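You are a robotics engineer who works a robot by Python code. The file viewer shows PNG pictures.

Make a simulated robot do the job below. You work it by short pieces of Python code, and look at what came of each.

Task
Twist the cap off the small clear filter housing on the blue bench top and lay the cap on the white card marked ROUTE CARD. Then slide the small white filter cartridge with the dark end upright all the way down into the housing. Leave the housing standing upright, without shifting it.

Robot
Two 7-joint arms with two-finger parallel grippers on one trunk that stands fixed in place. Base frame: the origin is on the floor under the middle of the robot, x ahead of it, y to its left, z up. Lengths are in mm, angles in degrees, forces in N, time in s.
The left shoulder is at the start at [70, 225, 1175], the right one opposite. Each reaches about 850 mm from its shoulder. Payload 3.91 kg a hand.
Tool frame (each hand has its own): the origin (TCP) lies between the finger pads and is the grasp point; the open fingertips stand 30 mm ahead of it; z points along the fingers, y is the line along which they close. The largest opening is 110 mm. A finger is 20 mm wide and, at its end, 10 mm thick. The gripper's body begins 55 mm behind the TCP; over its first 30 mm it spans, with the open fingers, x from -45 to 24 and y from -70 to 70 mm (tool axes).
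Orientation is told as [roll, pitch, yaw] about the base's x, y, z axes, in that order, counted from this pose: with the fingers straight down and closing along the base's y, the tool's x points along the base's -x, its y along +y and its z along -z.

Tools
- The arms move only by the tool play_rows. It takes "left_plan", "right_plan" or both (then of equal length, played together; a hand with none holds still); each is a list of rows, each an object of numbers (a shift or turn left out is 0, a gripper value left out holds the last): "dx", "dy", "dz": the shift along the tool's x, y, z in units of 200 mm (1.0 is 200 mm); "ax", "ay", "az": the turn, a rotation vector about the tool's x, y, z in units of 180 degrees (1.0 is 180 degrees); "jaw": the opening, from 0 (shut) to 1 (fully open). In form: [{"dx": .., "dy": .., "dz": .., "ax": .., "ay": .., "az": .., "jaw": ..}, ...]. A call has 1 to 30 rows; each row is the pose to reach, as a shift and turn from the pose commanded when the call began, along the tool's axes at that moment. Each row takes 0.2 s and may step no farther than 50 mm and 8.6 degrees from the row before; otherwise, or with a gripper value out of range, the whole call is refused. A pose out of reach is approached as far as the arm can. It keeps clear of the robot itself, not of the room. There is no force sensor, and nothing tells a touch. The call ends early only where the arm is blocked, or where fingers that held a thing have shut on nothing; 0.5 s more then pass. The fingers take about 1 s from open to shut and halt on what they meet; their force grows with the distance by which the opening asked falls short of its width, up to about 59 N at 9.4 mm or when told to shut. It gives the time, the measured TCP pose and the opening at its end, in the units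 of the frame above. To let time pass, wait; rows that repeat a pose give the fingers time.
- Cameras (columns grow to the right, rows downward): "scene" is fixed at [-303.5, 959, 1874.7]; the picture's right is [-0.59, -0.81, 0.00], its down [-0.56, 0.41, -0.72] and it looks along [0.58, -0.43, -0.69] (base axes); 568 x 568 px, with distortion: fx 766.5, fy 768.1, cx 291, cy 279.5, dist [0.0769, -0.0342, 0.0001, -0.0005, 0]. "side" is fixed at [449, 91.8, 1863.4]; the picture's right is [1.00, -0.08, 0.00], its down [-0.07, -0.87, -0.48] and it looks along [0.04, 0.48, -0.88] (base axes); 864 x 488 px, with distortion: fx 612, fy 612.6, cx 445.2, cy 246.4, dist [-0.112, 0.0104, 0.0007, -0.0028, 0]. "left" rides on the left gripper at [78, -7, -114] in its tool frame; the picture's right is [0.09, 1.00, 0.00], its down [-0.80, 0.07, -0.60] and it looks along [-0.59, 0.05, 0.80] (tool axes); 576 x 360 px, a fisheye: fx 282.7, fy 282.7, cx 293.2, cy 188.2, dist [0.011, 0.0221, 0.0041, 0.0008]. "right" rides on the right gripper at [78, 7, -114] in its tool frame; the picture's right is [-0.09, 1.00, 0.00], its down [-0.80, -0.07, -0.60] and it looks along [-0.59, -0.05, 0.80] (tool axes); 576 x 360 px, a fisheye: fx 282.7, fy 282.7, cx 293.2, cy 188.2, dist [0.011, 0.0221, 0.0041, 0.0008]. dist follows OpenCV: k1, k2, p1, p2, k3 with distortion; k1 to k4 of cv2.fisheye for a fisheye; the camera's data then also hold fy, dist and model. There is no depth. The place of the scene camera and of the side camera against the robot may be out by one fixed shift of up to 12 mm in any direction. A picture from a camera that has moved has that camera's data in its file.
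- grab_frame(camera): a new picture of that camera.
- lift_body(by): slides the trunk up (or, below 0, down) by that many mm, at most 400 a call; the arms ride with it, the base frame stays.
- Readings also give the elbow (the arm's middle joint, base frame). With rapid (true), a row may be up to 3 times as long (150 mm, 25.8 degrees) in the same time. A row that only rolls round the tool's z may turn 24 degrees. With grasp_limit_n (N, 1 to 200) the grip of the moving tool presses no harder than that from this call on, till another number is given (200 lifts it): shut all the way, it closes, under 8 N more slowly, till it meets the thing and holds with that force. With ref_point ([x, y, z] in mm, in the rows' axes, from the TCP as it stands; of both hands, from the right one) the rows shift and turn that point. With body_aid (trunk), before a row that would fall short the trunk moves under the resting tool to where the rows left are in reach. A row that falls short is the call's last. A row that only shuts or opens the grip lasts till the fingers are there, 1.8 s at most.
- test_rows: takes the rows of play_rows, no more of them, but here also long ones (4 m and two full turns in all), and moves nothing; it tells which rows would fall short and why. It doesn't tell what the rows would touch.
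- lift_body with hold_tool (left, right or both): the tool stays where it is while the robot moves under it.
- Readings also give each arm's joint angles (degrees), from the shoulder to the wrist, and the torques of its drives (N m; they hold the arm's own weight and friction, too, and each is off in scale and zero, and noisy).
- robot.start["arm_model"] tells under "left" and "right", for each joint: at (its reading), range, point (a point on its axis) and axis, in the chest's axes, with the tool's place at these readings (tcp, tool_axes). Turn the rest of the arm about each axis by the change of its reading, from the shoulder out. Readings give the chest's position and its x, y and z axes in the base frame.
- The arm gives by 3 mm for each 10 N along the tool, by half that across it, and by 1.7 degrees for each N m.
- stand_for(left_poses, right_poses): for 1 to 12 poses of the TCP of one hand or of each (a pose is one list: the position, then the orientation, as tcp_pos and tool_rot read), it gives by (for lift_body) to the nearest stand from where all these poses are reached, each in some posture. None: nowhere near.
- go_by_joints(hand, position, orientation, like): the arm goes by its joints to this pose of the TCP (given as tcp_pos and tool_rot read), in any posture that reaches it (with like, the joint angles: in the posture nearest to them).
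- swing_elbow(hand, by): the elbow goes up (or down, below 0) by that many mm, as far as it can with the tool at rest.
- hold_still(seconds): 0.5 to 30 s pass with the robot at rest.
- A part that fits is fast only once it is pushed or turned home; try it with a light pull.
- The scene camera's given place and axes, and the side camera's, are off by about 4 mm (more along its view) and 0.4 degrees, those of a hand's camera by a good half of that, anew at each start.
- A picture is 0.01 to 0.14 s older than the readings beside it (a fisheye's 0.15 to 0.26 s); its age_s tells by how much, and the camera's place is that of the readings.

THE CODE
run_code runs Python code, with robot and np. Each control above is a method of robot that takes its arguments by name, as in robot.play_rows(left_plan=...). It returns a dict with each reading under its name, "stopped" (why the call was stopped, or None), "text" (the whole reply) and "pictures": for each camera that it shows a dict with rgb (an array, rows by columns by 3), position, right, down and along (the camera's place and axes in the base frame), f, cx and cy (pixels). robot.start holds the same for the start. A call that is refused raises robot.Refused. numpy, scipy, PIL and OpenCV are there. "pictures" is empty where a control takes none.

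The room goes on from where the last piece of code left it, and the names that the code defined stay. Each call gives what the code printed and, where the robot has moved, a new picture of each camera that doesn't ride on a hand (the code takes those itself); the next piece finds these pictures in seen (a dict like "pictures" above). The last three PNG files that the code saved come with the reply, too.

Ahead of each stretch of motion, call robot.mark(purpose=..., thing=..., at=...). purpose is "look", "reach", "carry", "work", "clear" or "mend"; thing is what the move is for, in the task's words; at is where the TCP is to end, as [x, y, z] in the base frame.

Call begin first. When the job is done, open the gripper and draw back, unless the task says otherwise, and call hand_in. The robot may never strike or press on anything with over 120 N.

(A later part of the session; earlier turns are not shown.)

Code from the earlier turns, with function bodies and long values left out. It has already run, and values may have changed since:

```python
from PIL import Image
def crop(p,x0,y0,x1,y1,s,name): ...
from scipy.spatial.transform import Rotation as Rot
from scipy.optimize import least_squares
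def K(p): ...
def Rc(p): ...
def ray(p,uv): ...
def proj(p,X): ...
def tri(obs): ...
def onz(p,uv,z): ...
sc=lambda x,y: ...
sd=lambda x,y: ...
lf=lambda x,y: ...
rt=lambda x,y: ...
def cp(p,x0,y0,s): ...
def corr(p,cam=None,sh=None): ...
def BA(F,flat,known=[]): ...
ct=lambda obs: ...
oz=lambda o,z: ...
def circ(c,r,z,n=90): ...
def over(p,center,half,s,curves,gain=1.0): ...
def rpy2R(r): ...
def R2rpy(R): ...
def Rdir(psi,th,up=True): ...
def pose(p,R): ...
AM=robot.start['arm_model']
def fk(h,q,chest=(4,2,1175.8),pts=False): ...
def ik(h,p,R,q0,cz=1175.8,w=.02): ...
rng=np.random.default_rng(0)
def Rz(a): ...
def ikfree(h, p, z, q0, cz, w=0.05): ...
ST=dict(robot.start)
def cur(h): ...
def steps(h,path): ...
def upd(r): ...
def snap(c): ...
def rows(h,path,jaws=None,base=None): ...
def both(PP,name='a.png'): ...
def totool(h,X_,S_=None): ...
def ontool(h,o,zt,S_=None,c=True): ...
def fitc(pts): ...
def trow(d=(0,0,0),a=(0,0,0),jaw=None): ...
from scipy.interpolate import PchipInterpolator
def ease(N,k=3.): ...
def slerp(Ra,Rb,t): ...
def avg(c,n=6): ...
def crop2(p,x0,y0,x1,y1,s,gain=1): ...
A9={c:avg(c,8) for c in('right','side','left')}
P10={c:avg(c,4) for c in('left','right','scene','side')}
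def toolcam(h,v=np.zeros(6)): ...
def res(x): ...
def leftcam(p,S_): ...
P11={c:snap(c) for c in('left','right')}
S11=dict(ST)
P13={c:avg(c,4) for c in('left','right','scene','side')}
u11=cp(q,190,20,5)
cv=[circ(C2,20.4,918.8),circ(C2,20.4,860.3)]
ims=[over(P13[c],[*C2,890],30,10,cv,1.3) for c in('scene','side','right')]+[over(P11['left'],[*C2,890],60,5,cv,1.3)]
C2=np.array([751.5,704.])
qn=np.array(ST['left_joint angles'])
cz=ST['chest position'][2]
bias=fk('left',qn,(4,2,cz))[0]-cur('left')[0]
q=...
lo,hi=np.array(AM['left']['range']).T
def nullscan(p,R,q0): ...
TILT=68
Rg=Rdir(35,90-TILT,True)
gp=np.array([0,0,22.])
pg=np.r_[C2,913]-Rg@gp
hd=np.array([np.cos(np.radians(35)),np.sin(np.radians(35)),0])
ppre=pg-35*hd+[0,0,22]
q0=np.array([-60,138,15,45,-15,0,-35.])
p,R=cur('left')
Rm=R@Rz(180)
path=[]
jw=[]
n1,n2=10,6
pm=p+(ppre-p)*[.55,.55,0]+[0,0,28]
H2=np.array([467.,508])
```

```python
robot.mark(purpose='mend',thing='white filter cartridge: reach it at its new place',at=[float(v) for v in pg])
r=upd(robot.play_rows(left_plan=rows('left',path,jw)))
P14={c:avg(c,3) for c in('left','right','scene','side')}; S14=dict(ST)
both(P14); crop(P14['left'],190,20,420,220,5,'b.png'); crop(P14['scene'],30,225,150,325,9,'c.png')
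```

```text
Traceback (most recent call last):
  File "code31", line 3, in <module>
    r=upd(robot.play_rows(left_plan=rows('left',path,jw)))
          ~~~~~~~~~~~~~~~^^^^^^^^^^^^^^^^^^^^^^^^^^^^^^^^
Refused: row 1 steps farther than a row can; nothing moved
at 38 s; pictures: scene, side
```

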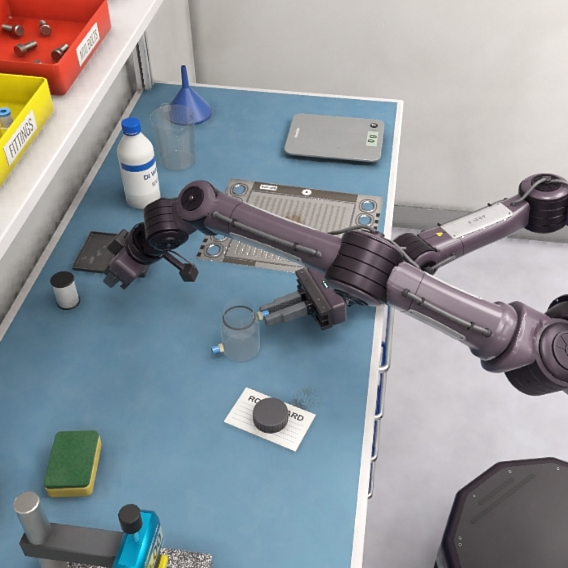

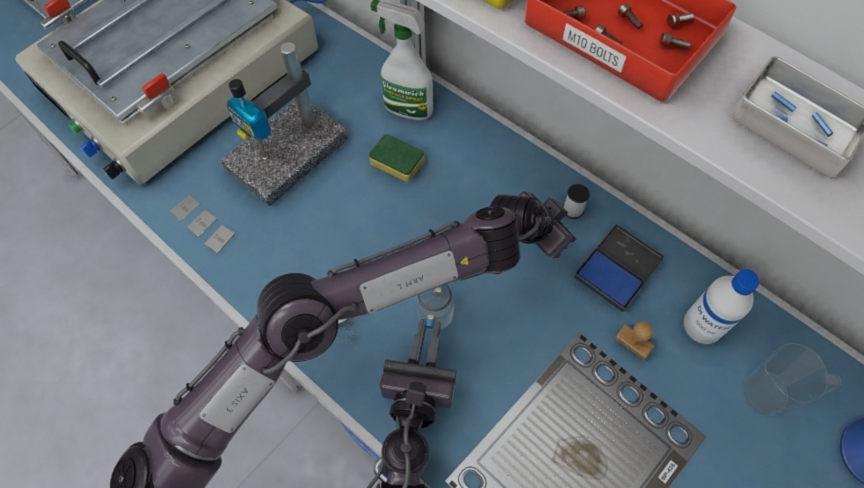

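```python
p,R=cur('left'); Rg0=Rg@Rz(-180)
path=[];jw=[]
for t in ease(23,2.):
    Rt=slerp(R,Rg0,t**1.6)@Rz(180*t)
    path.append((p+(ppre-p)*t**1.5+[0,0,18*np.sin(np.pi*t)],Rt)); jw.append(min(74,16+110*t))
print(steps('left',path))
corners=np.array([[x,y,z] for x,z in[(108,-128),(91,-104)] for y in(-25,12)]+[[x,y,-55] for x in(-45,24) for y in(-70,70)])
tips=np.array([[x,y,30] for x in(-10,10) for y in(-47,-37,37,47)])
print('low',min((pp+corners@RR.T)[:,2].min() for pp,RR in path).round(),'tip gap',min(np.hypot(np.maximum(0,np.linalg.norm(T[:,:2]-C2,axis=1)-21),np.maximum(0,T[:,2]-919)).min() for T in[pp+tips@RR.T for pp,RR in path]).round())
tx=robot.test_rows(left_plan=rows('left',path+[(pg,Rg),(pg+4*hd,Rg)],jw+[70,70]))['text']; print(tx)
if tx.startswith('every'):
    r=upd(robot.play_rows(left_plan=rows('left',path,jw)))
    P14={c:avg(c,3) for c in('left','right','scene','side')}; S14=dict(ST)
    both(P14); crop(P14['left'],190,20,420,220,5,'b.png'); crop(P14['scene'],30,225,150,325,9,'c.png')
```

```text
(np.float64(3.7), np.float64(8.3))
low 912.0 tip gap 28.0
every row is in reach
clock: 43.5
left_tcp_pos: [706.9, 671.3, 942.7]
left_tool_rot: [0.4, 67.6, -144.9]
left_gripper_width: 73.7
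left_joint angles: [-49.2, 136.0, 5.4, 57.9, -13.0, -6.2, -27.6]
left_joint torques: [17.2, 8.5, 3.36, -7.26, 0.93, -0.79, 0.06]
left_elbow: [248.7, 430.6, 1140.7]
right_tcp_pos: [449.7, 440.3, 925.0]
right_tool_rot: [3.5, 84.8, -100.3]
right_gripper_width: 12.0
right_joint angles: [82.4, -20.6, -94.3, 62.6, 0.3, -7.5, -95.5]
right_joint torques: [16.06, -3.94, 8.47, 1.84, 2.63, 0.02, 0.16]
right_elbow: [340.7, -103.4, 975.8]
left joints allow a turn about the tool's z of: [160.0, -230.0]
trunk travel left (down, up): [-508.0, 432.0]
chest position: [3.3, 4.5, 1014.1]
chest axes: [[1.0, 0.0, -0.0046], [0.0, 1.0, -0.0036], [0.0046, 0.0036, 1.0]]
at 43 s; pictures: scene, side, a.png, b.png, c.png
```

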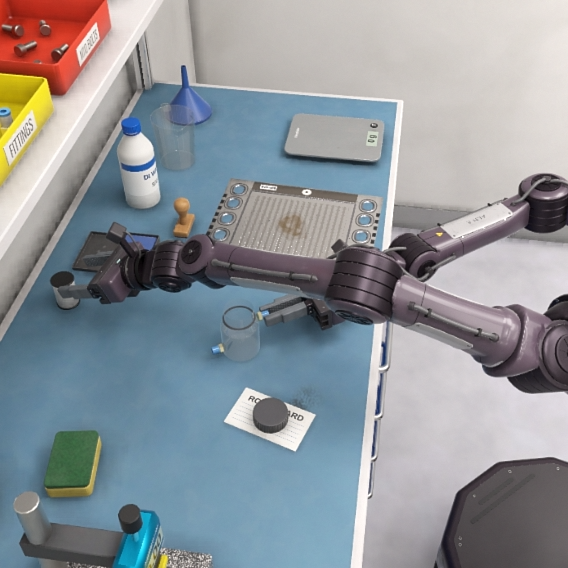

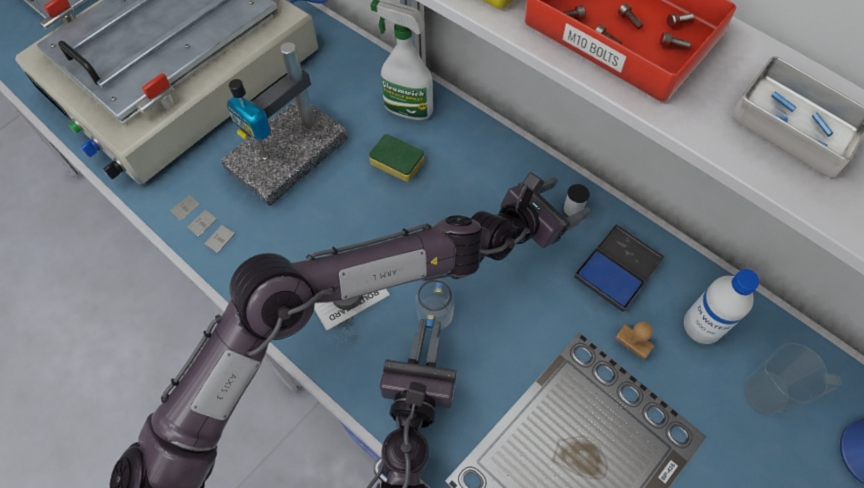

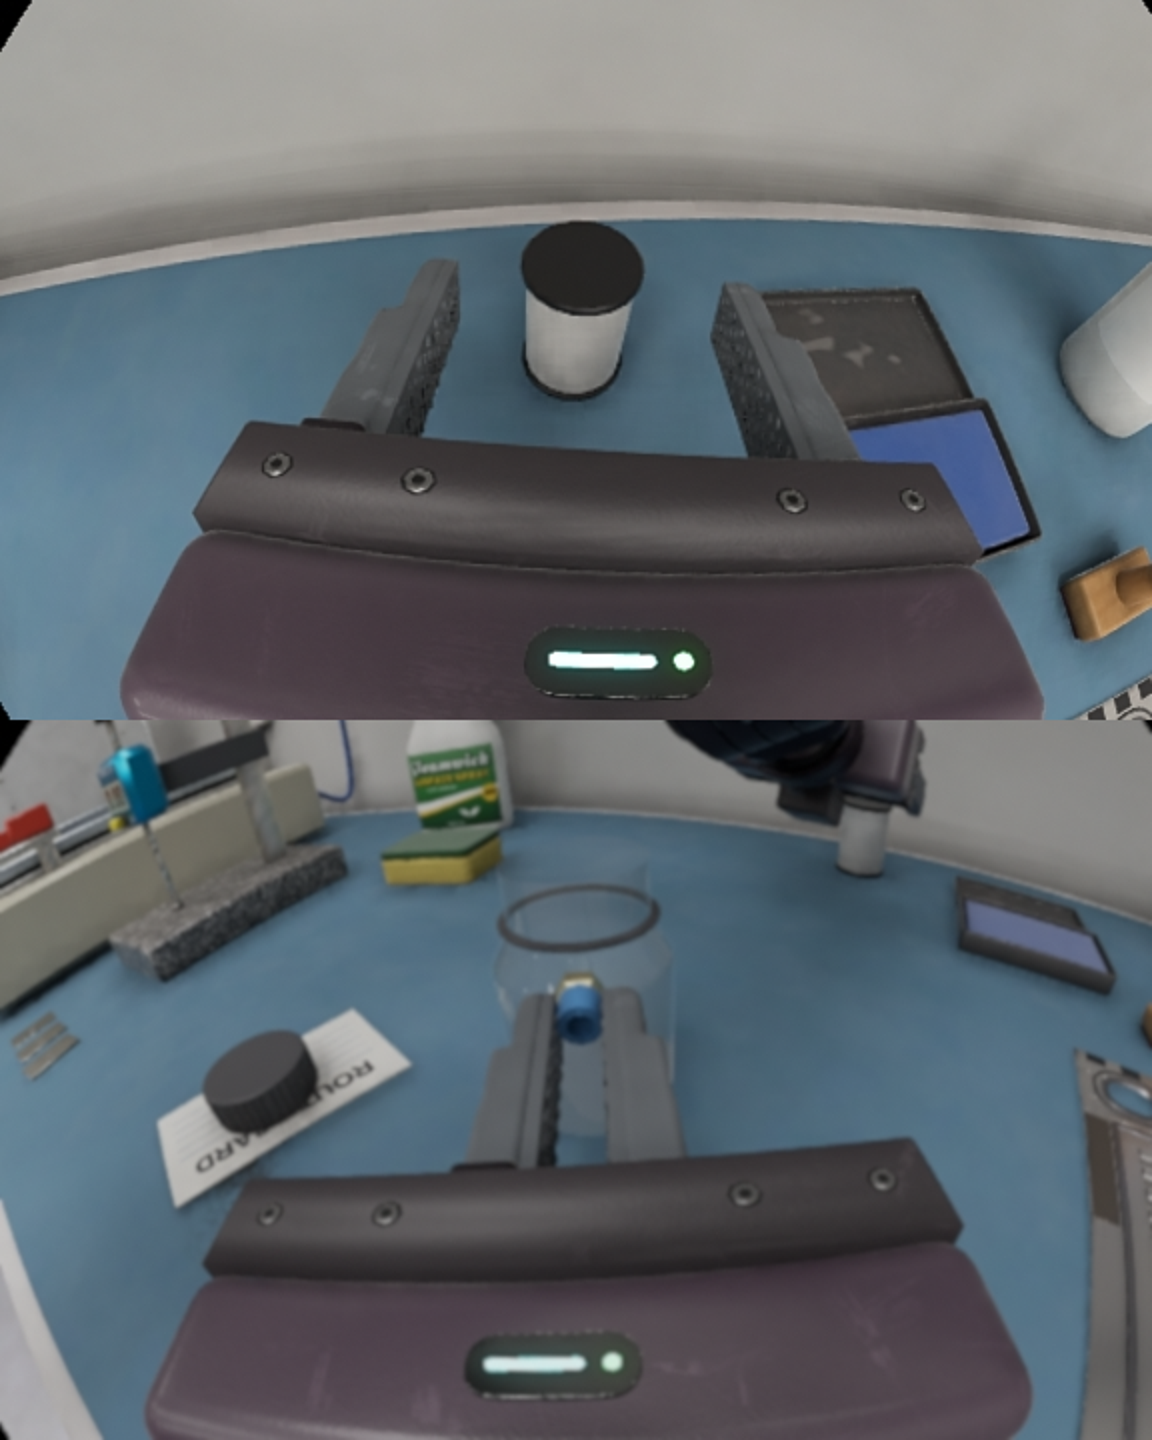

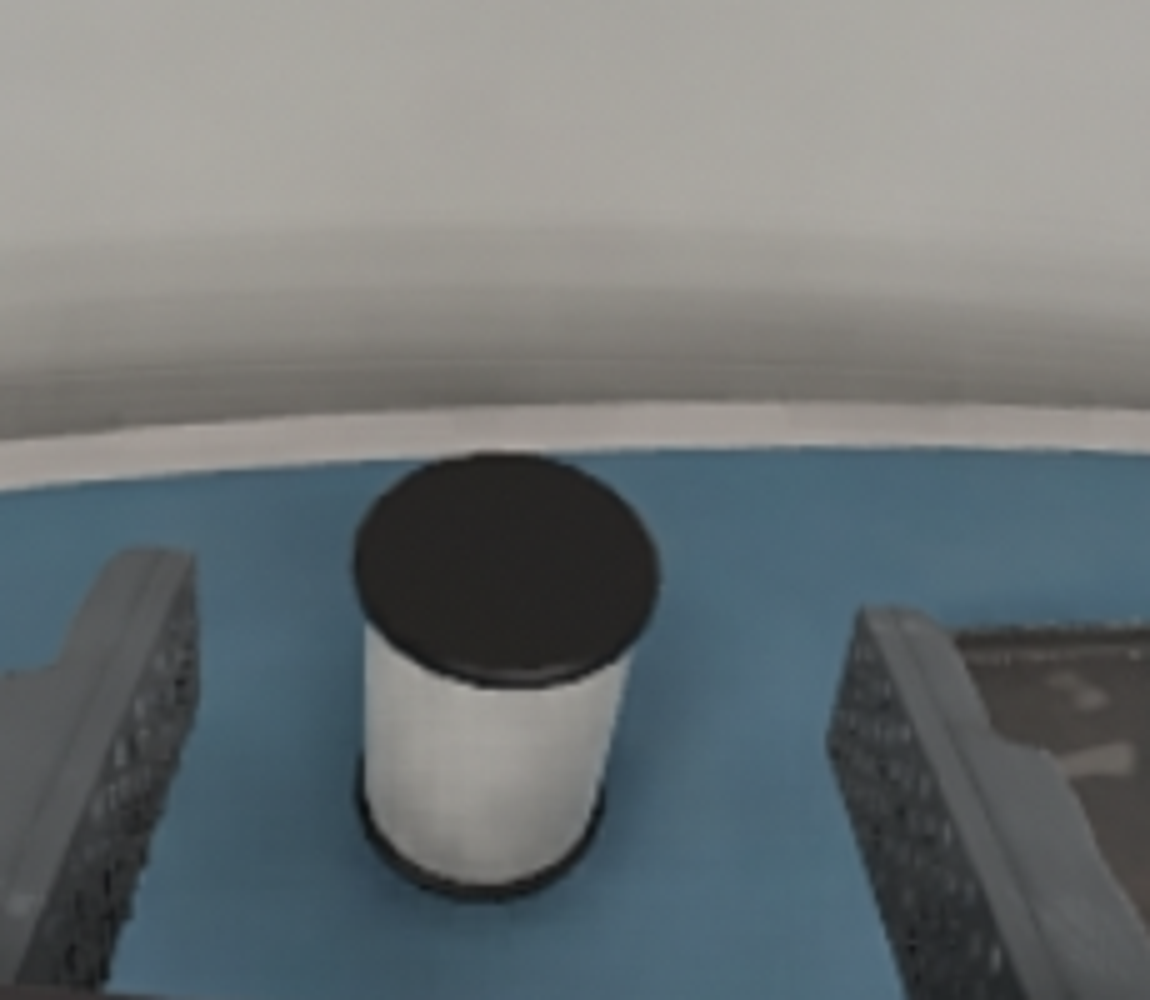

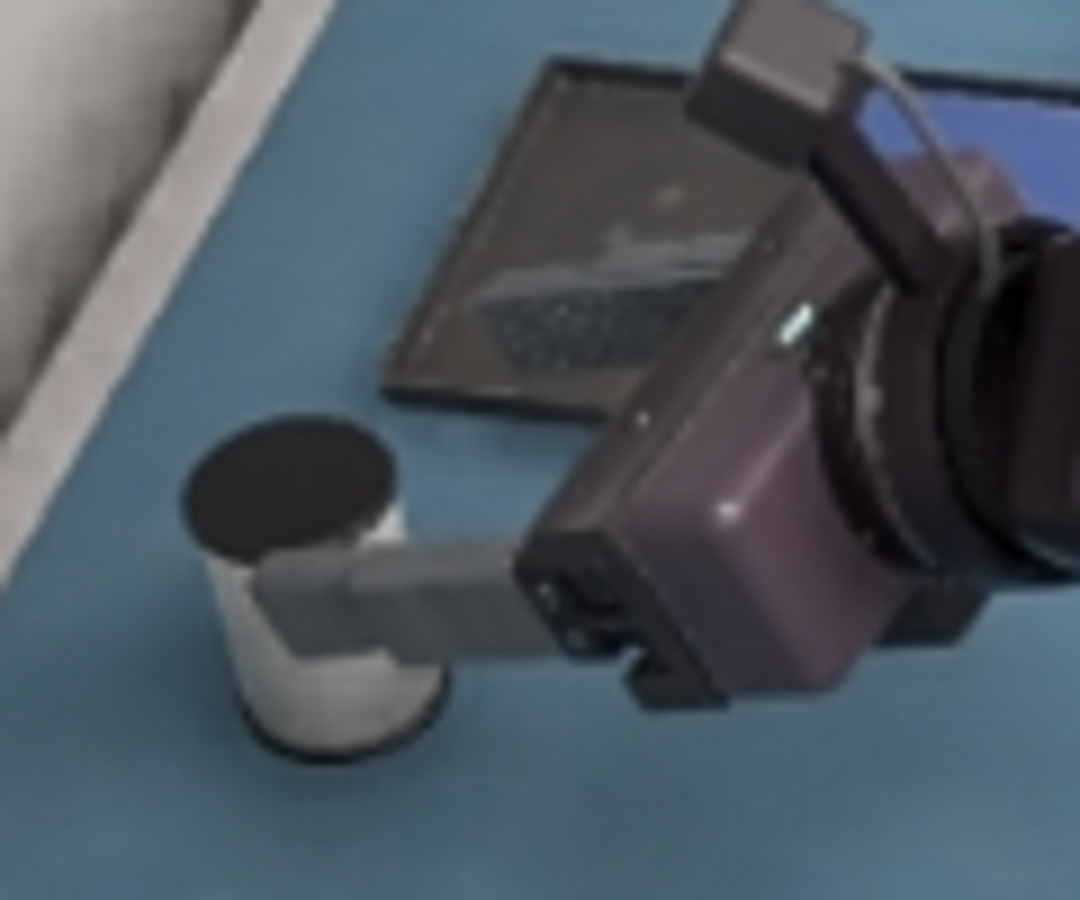

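```python
q=leftcam(P14['left'],S14); u14=cp(q,190,20,5)
bt=[(480,903),(420,888),(545,888),(372,845),(590,845),(355,795),(606,800)]
tp=[(352,560),(661,575),(500,451),(400,485),(610,490),(510,673)]
for z in(859,860.3,862): print('bottom',z,fitc([onz(*u14(*u),z) for u in bt]))
for z in(917,918.8,920): print('top',z,fitc([onz(*u14(*u),z) for u in tp]))
C3=(fitc([onz(*u14(*u),860.3) for u in bt])[0][:2]+fitc([onz(*u14(*u),918.8) for u in tp])[0][:2])/2; print(C3)
if np.linalg.norm(C3-C2)<5:
    pg=np.r_[C3,914]-Rg@gp
    p,R=cur('left'); ts=ease(6,2.)
    path=[(p+(pg-p)*t,slerp(R,Rg,t)) for t in ts]
    tx=robot.test_rows(left_plan=rows('left',path))['text']; print(tx)
    if tx.startswith('every'):
        robot.mark(purpose='reach',thing='white filter cartridge',at=[float(v) for v in pg])
        r=upd(robot.play_rows(left_plan=rows('left',path)))
        print(cur('left')[0]-pg)
        P15={c:avg(c,2) for c in('left','scene','side')}; S15=dict(ST)
        crop(P15['left'],190,40,420,240,5,'b.png'); crop(P15['scene'],30,225,150,325,9,'c.png'); crop(P15['side'],520,160,620,250,9,'a.png')
```

```text
bottom 859 (array([751.1, 704.1,  21. ]), np.float64(0.38))
bottom 860.3 (array([750.3, 703.6,  20.8]), np.float64(0.36))
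bottom 862 (array([749.4, 703.1,  20.6]), np.float64(0.42))
top 917 (array([751.2, 704.1,  20.3]), np.float64(0.58))
top 918.8 (array([749.8, 703.2,  20. ]), np.float64(0.63))
top 920 (array([748.9, 702.6,  19.9]), np.float64(0.61))
[750.05 703.4 ]
every row is in reach
clock: 44.9
left_tcp_pos: [733.3, 692.7, 923.1]
left_tool_rot: [0.1, 67.9, -144.4]
left_gripper_width: 73.7
left_joint angles: [-63.0, 138.6, 9.7, 42.3, -10.3, -0.7, -24.4]
left_joint torques: [18.73, 5.66, 2.06, -7.78, 0.93, -0.9, -0.01]
left_elbow: [279.6, 422.5, 1101.3]
right_tcp_pos: [449.8, 440.3, 925.0]
right_tool_rot: [3.3, 84.7, -100.5]
right_gripper_width: 12.0
right_joint angles: [82.5, -20.6, -94.3, 62.6, 0.3, -7.5, -95.5]
right_joint torques: [16.26, -3.73, 8.56, 1.96, 2.7, 0.11, 0.18]
right_elbow: [340.7, -103.4, 975.8]
left joints allow a turn about the tool's z of: [170.0, -210.0]
trunk travel left (down, up): [-508.0, 432.0]
chest position: [3.7, 4.6, 1014.1]
chest axes: [[1.0, 0.0, -0.005], [0.0, 1.0, -0.0036], [0.005, 0.0036, 1.0]]
[-0.0408999   0.99983785  0.85865494]
at 45 s; pictures: scene, side, b.png, c.png, a.png
```

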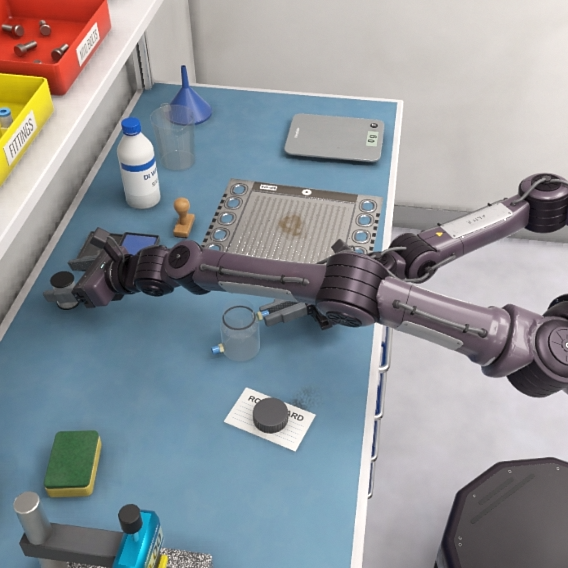

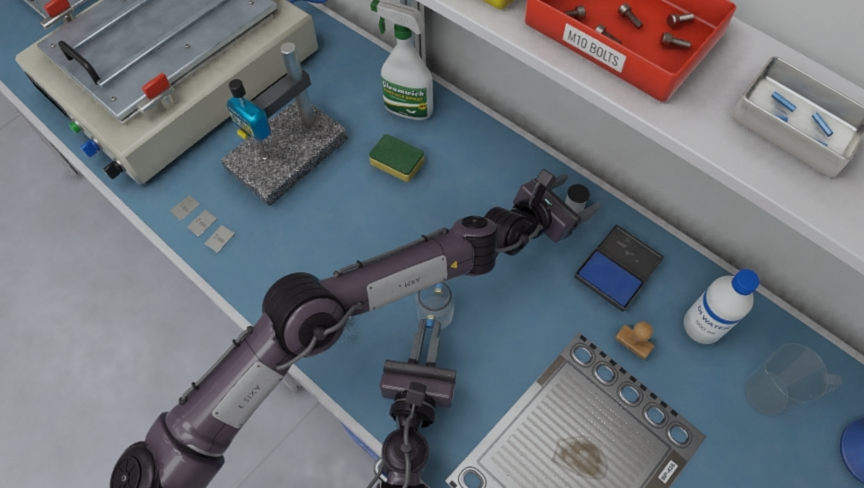

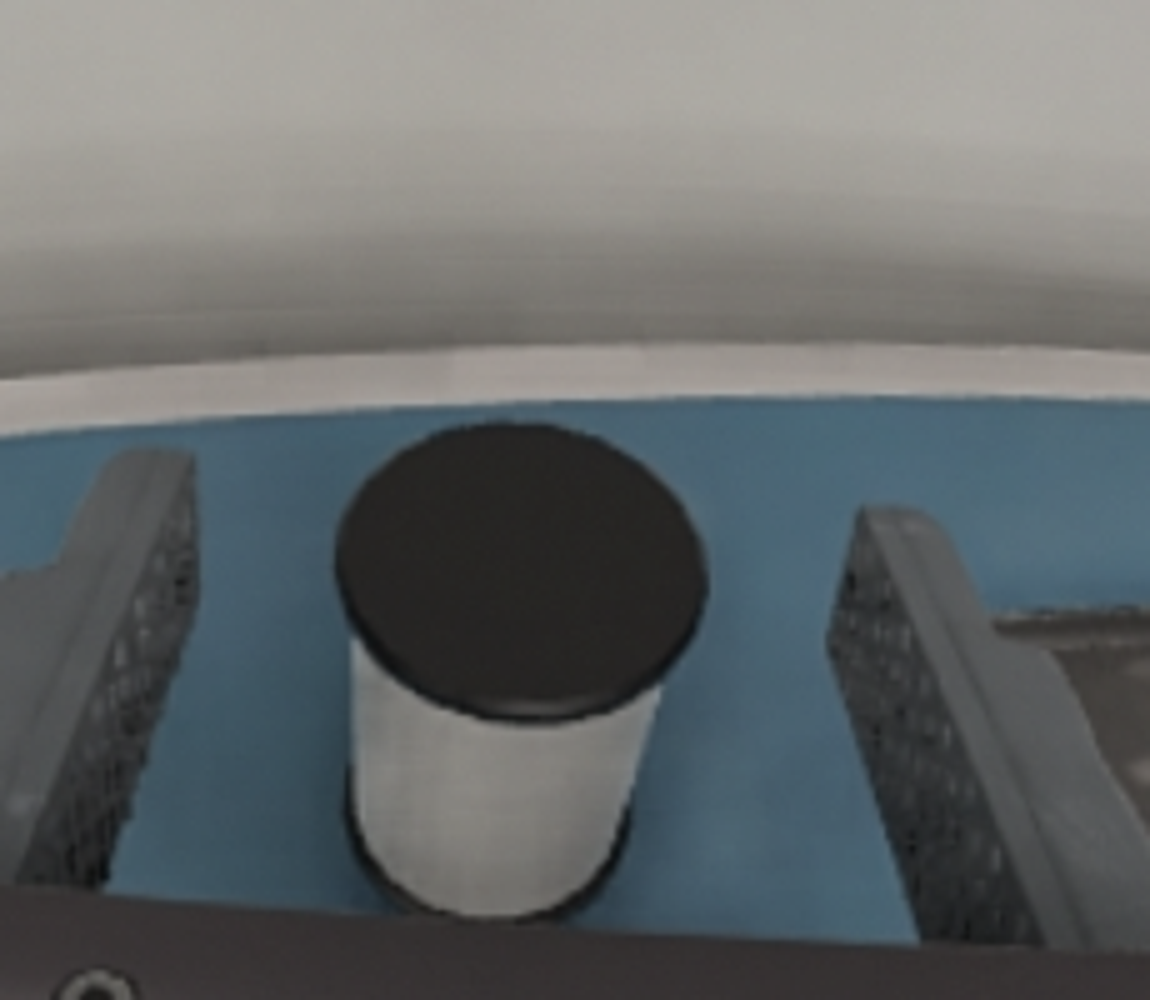

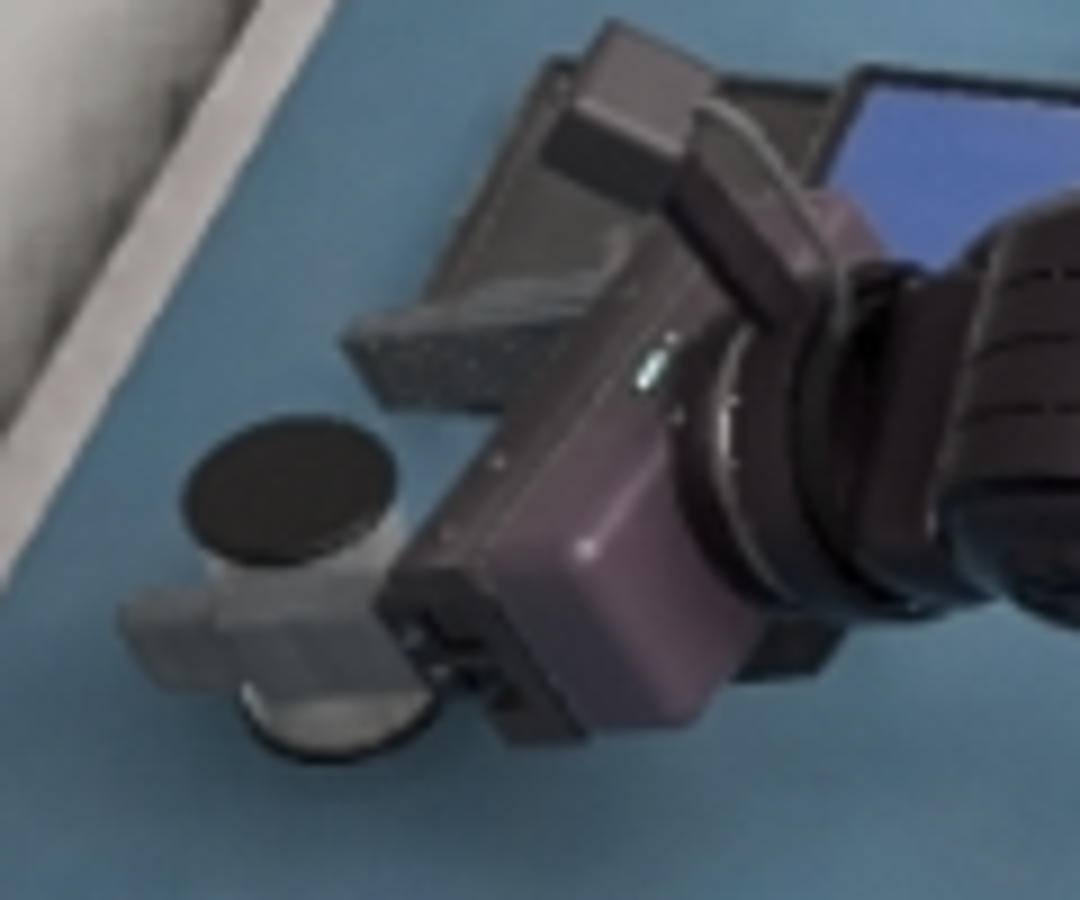

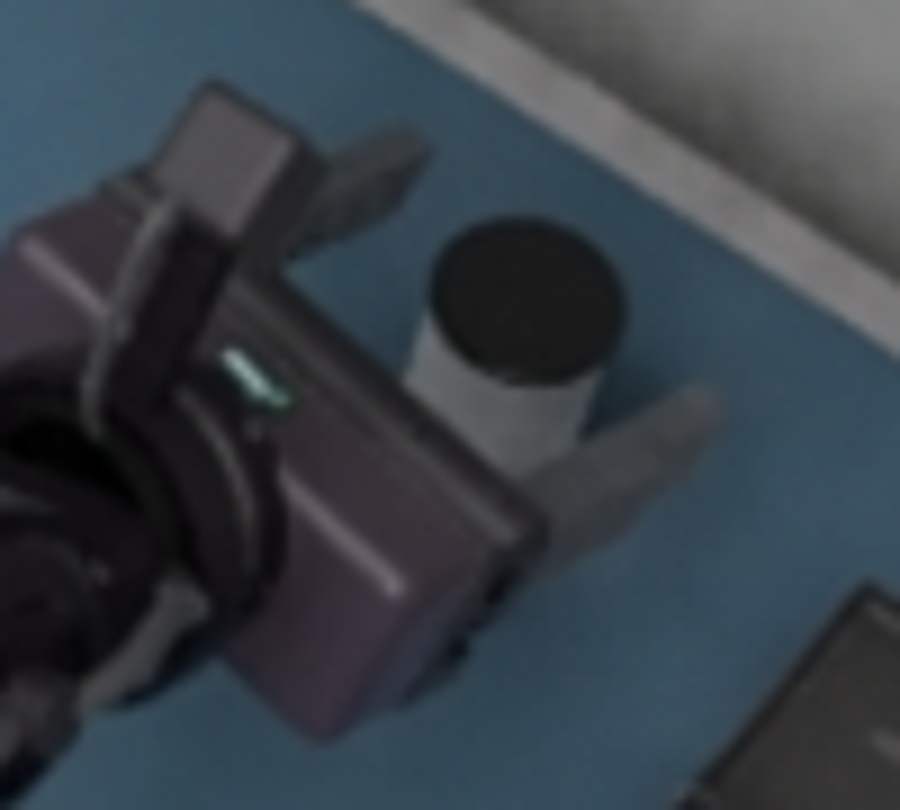

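```python
r=upd(robot.play_rows(left_plan=[{'jaw':0}],grasp_limit_n=18))
P16={c:avg(c,2) for c in('left','scene','side')}; S16=dict(ST)
crop(P16['left'],190,40,420,240,5,'b.png'); crop(P16['scene'],30,225,150,325,9,'c.png')
# ring of the housing in the fixed cameras, relative to where the cap was seen at the start
sr=cp(A9['side'],405,270,16)
print(oz(sr(477,410),936.5),oz(sd(585,367),958.2))
```

```text
clock: 48.1
left_tcp_pos: [733.4, 692.5, 923.5]
left_tool_rot: [-0.3, 68.2, -145.1]
left_gripper_width: 40.5
left_joint angles: [-63.0, 138.6, 9.6, 42.4, -10.2, -1.0, -24.5]
left_joint torques: [18.0, 6.26, 2.12, -7.99, 0.91, -0.82, -0.02]
left_elbow: [279.6, 422.5, 1101.3]
right_tcp_pos: [449.7, 440.2, 925.1]
right_tool_rot: [3.3, 84.7, -100.5]
right_gripper_width: 12.0
right_joint angles: [82.4, -20.6, -94.3, 62.6, 0.3, -7.5, -95.5]
right_joint torques: [16.42, -3.61, 8.74, 1.96, 2.62, 0.09, 0.16]
right_elbow: [340.7, -103.4, 975.8]
left joints allow a turn about the tool's z of: [170.0, -210.0]
trunk travel left (down, up): [-508.0, 432.0]
chest position: [3.5, 4.5, 1014.1]
chest axes: [[1.0, 0.0, -0.0047], [0.0, 1.0, -0.0035], [0.0047, 0.0035, 1.0]]
[468.  510.8 936.5] [470.5 507.6 958.2]
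at 48 s; pictures: scene, side, b.png, c.png
```

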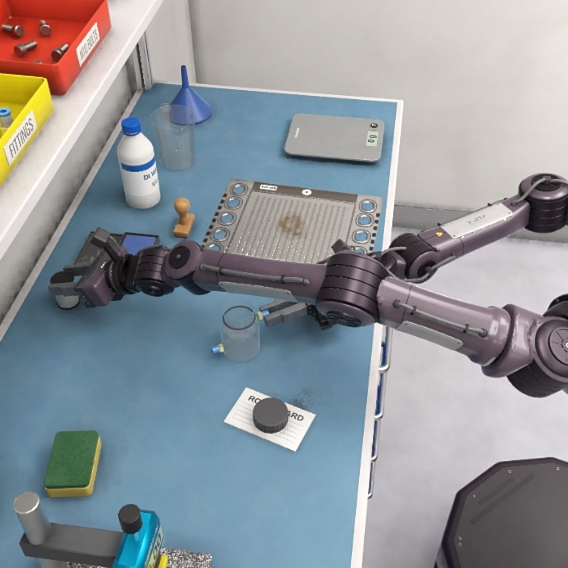

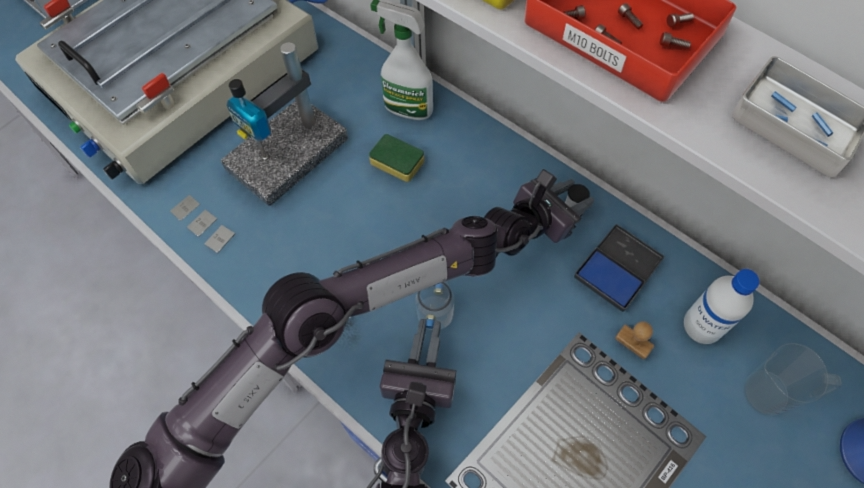

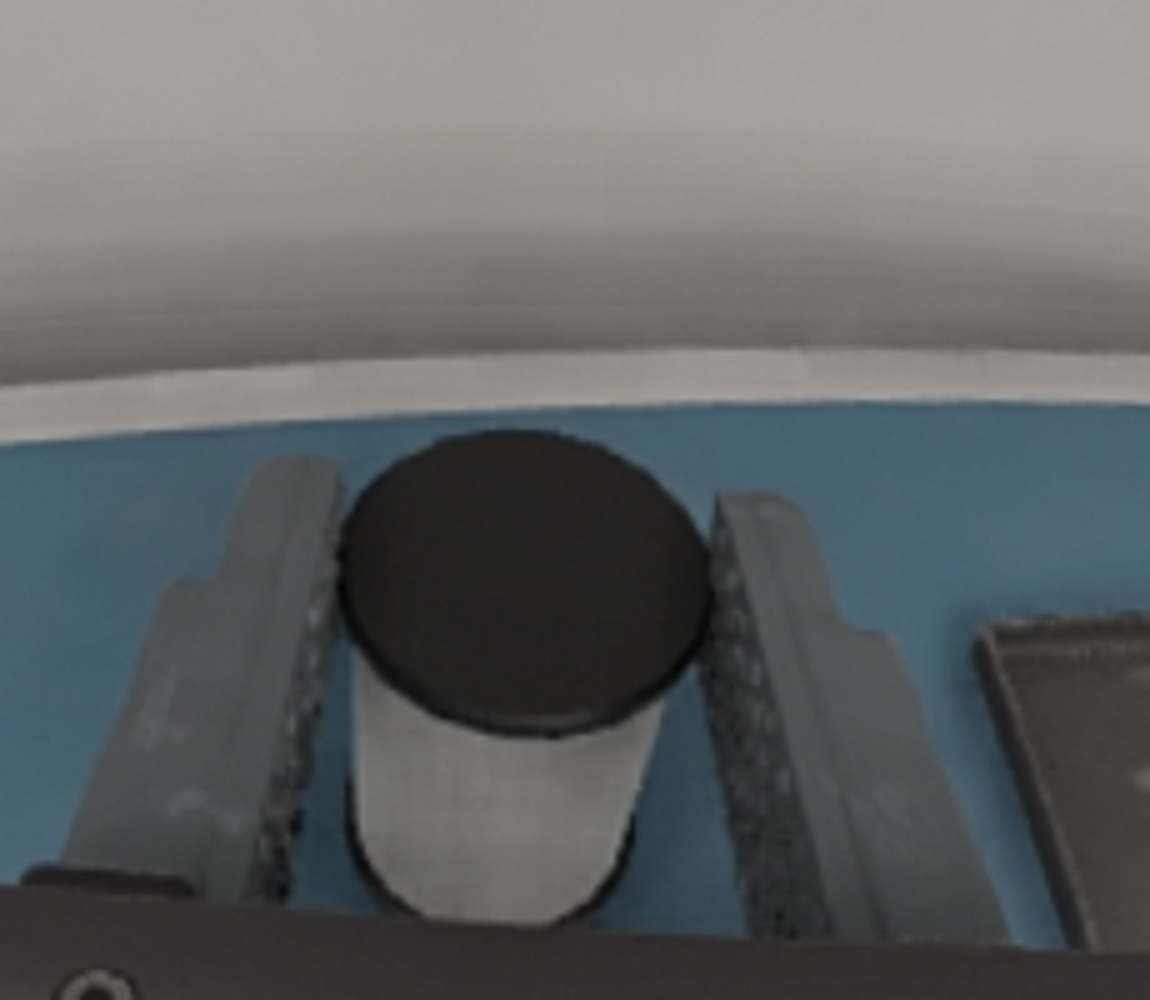

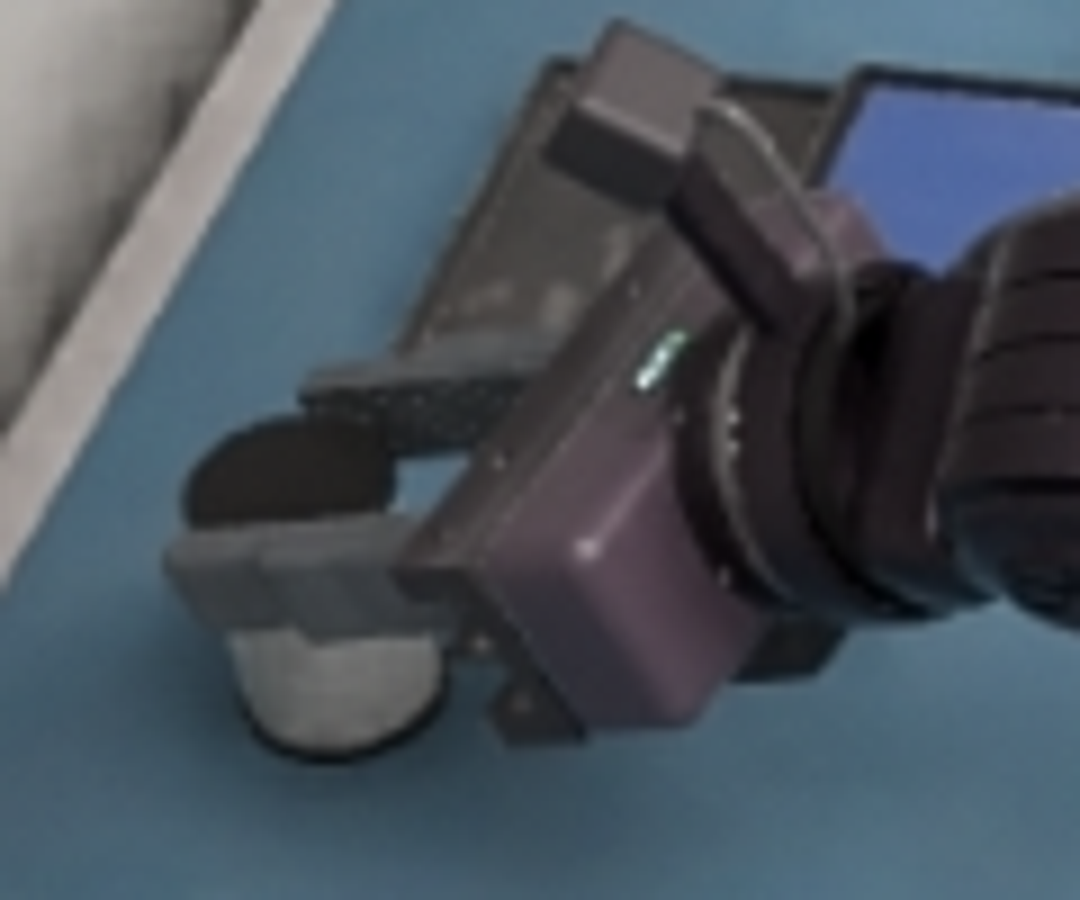

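```python
p,R=cur('left'); Rhold=R.copy()
ctop=R.T@(np.r_[C3,918.8]-p); ctop[1]=0; cbot=ctop+R.T@np.array([0,0,-58.5]); print(ctop.round(1),cbot.round(1))
H2=np.array([467.3,509.])
Ri=Rz(5-35)@Rg
ph=np.r_[H2,965]-Ri@cbot; print(ph)
way=np.array([p,p+[-3,-2,22],p+[-35,-24,72],[620,612,1035],[520,550,1047],ph+[18,10,14],ph])
L=np.r_[0,np.cumsum(np.linalg.norm(np.diff(way,axis=0),axis=1))]; sp=PchipInterpolator(L/L[-1],way)
path=[(sp(t),slerp(R,Ri,(t-.1)/.85)) for t in ease(18,4.)]
print(steps('left',path))
print(robot.test_rows(left_plan=rows('left',path+[(ph-[0,0,25],Ri),(ph-[0,0,52],Ri)]))['text'])
q=np.array(ST['left_joint angles'])
for pp,RR in path:
    q,e=ik('left',pp+bias,RR,q,cz,.02); print(q.round(),round(e,1),fk('left',q,(4,2,cz),True)[2][3].round())
for i in (9,12,17):
    E=[]
    for k in range(25):
        q_,e=ik('left',path[i][0]+bias,path[i][1],np.clip(q+rng.normal(0,45,7),lo,hi),cz,.003)
        if e<1: E.append(fk('left',q_,(4,2,cz),True)[2][3].round())
    E=np.array(E); print(i,'lowest feasible elbow',E[E[:,2].argmin()])
```

```text
[ 3.   0.  20.2] [-51.3   0.1  41.9]
[ 447.69712014  507.39915616 1028.26768484]
(np.float64(28.0), np.float64(2.4))
every row is in reach
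[-62. 139.   9.  42. -11.   0. -25.] 0.0 [ 281.  420. 1102.]
[-60. 139.   9.  44. -12.   0. -25.] 0.0 [ 277.  420. 1110.]
[-55. 138.   8.  47. -13.   0. -26.] 0.0 [ 267.  422. 1125.]
[-47. 137.   5.  55. -13.  -0. -30.] 0.0 [ 244.  429. 1149.]
[-39. 135.   2.  62. -12.  -1. -33.] 0.0 [ 219.  435. 1167.]
[-30. 134.  -2.  69. -12.  -2. -35.] 0.0 [ 193.  441. 1181.]
[-22. 133.  -6.  76. -12.  -2. -38.] 0.0 [ 165.  445. 1193.]
[-14. 133. -10.  83. -12.  -2. -40.] 0.0 [ 137.  448. 1202.]
[ -6. 133. -15.  89. -11.  -2. -42.] 0.0 [ 111.  449. 1208.]
[  1. 133. -20.  95. -10.  -1. -44.] 0.0 [  85.  448. 1213.]
[  8. 134. -25. 100.  -8.  -0. -45.] 0.0 [  59.  445. 1217.]
[ 15. 136. -30. 105.  -6.   1. -46.] 0.0 [  34.  439. 1220.]
[ 20. 139. -34. 110.  -4.   3. -48.] 0.0 [  10.  432. 1222.]
[ 26. 141. -39. 114.  -2.   4. -49.] 0.0 [ -14.  423. 1222.]
[ 31. 144. -43. 119.   0.   6. -51.] 0.0 [ -37.  413. 1221.]
[ 34. 146. -46. 122.   2.   8. -53.] 0.0 [ -52.  406. 1219.]
[ 36. 147. -48. 124.   3.   7. -53.] 0.0 [ -60.  402. 1217.]
[ 36. 147. -49. 125.   3.   7. -54.] 0.0 [ -63.  401. 1216.]
9 lowest feasible elbow [  97.  524. 1019.]
12 lowest feasible elbow [109. 509. 922.]
17 lowest feasible elbow [-34. 503. 972.]
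at 48 s; pictures: scene, side
```

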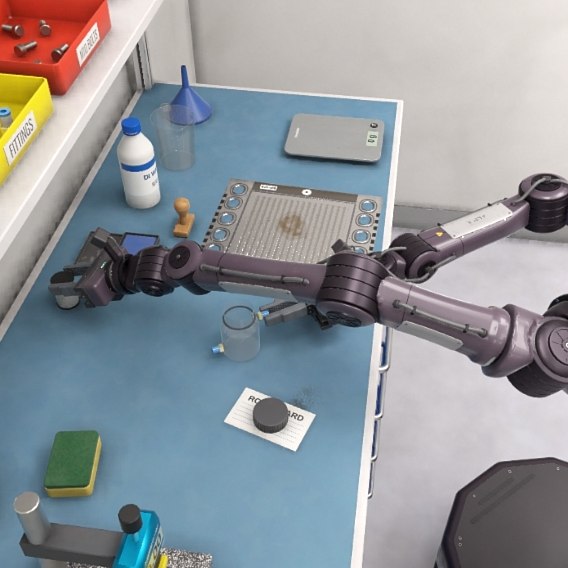

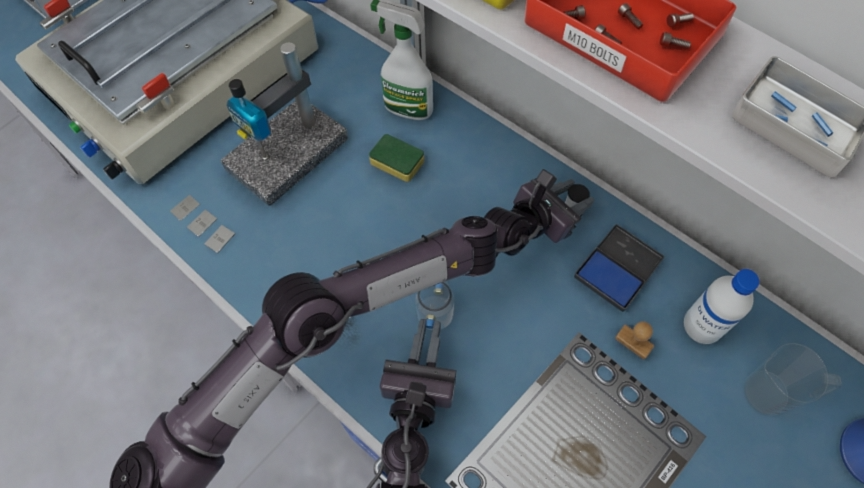

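```python
robot.mark(purpose='carry',thing='white filter cartridge, to the mouth of the housing',at=[float(v) for v in ph])
r=upd(robot.play_rows(left_plan=rows('left',path)))
P17={c:avg(c,6) for c in('left','right','scene','side')}; S17=dict(ST)
Image.fromarray(crop2(P17['left'],215,110,375,245,7,1.6)).save('a.png')
Image.fromarray(crop2(P17['right'],220,0,360,140,8,2)).save('b.png')
Image.fromarray(np.hstack([crop2(P17['scene'],205,265,280,370,8,1.3),crop2(P17['side'],398,235,473,340,8,1.6)])).save('c.png')
```

```text
clock: 52.9
left_tcp_pos: [447.9, 506.9, 1029.0]
left_tool_rot: [0.0, 68.0, -174.7]
left_gripper_width: 40.5
left_joint angles: [52.4, 135.8, -49.9, 125.4, -15.4, 5.0, -62.3]
left_joint torques: [1.76, 6.62, 6.63, -4.34, 1.9, -0.45, -0.01]
left_elbow: [-82.9, 445.8, 1148.9]
right_tcp_pos: [449.6, 440.2, 925.1]
right_tool_rot: [3.3, 84.7, -100.5]
right_gripper_width: 12.0
right_joint angles: [82.4, -20.7, -94.2, 62.2, 0.2, -7.2, -95.4]
right_joint torques: [16.02, -3.92, 8.41, 1.75, 2.66, 0.09, 0.1]
right_elbow: [340.2, -101.7, 977.9]
left joints allow a turn about the tool's z of: [110.0, -250.0]
trunk travel left (down, up): [-508.0, 432.0]
chest position: [2.7, 3.7, 1012.3]
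chest axes: [[1.0, 0.0, -0.0029], [0.0, 1.0, -0.0034], [0.0029, 0.0034, 1.0]]
at 53 s; pictures: scene, side, a.png, b.png, c.png
```

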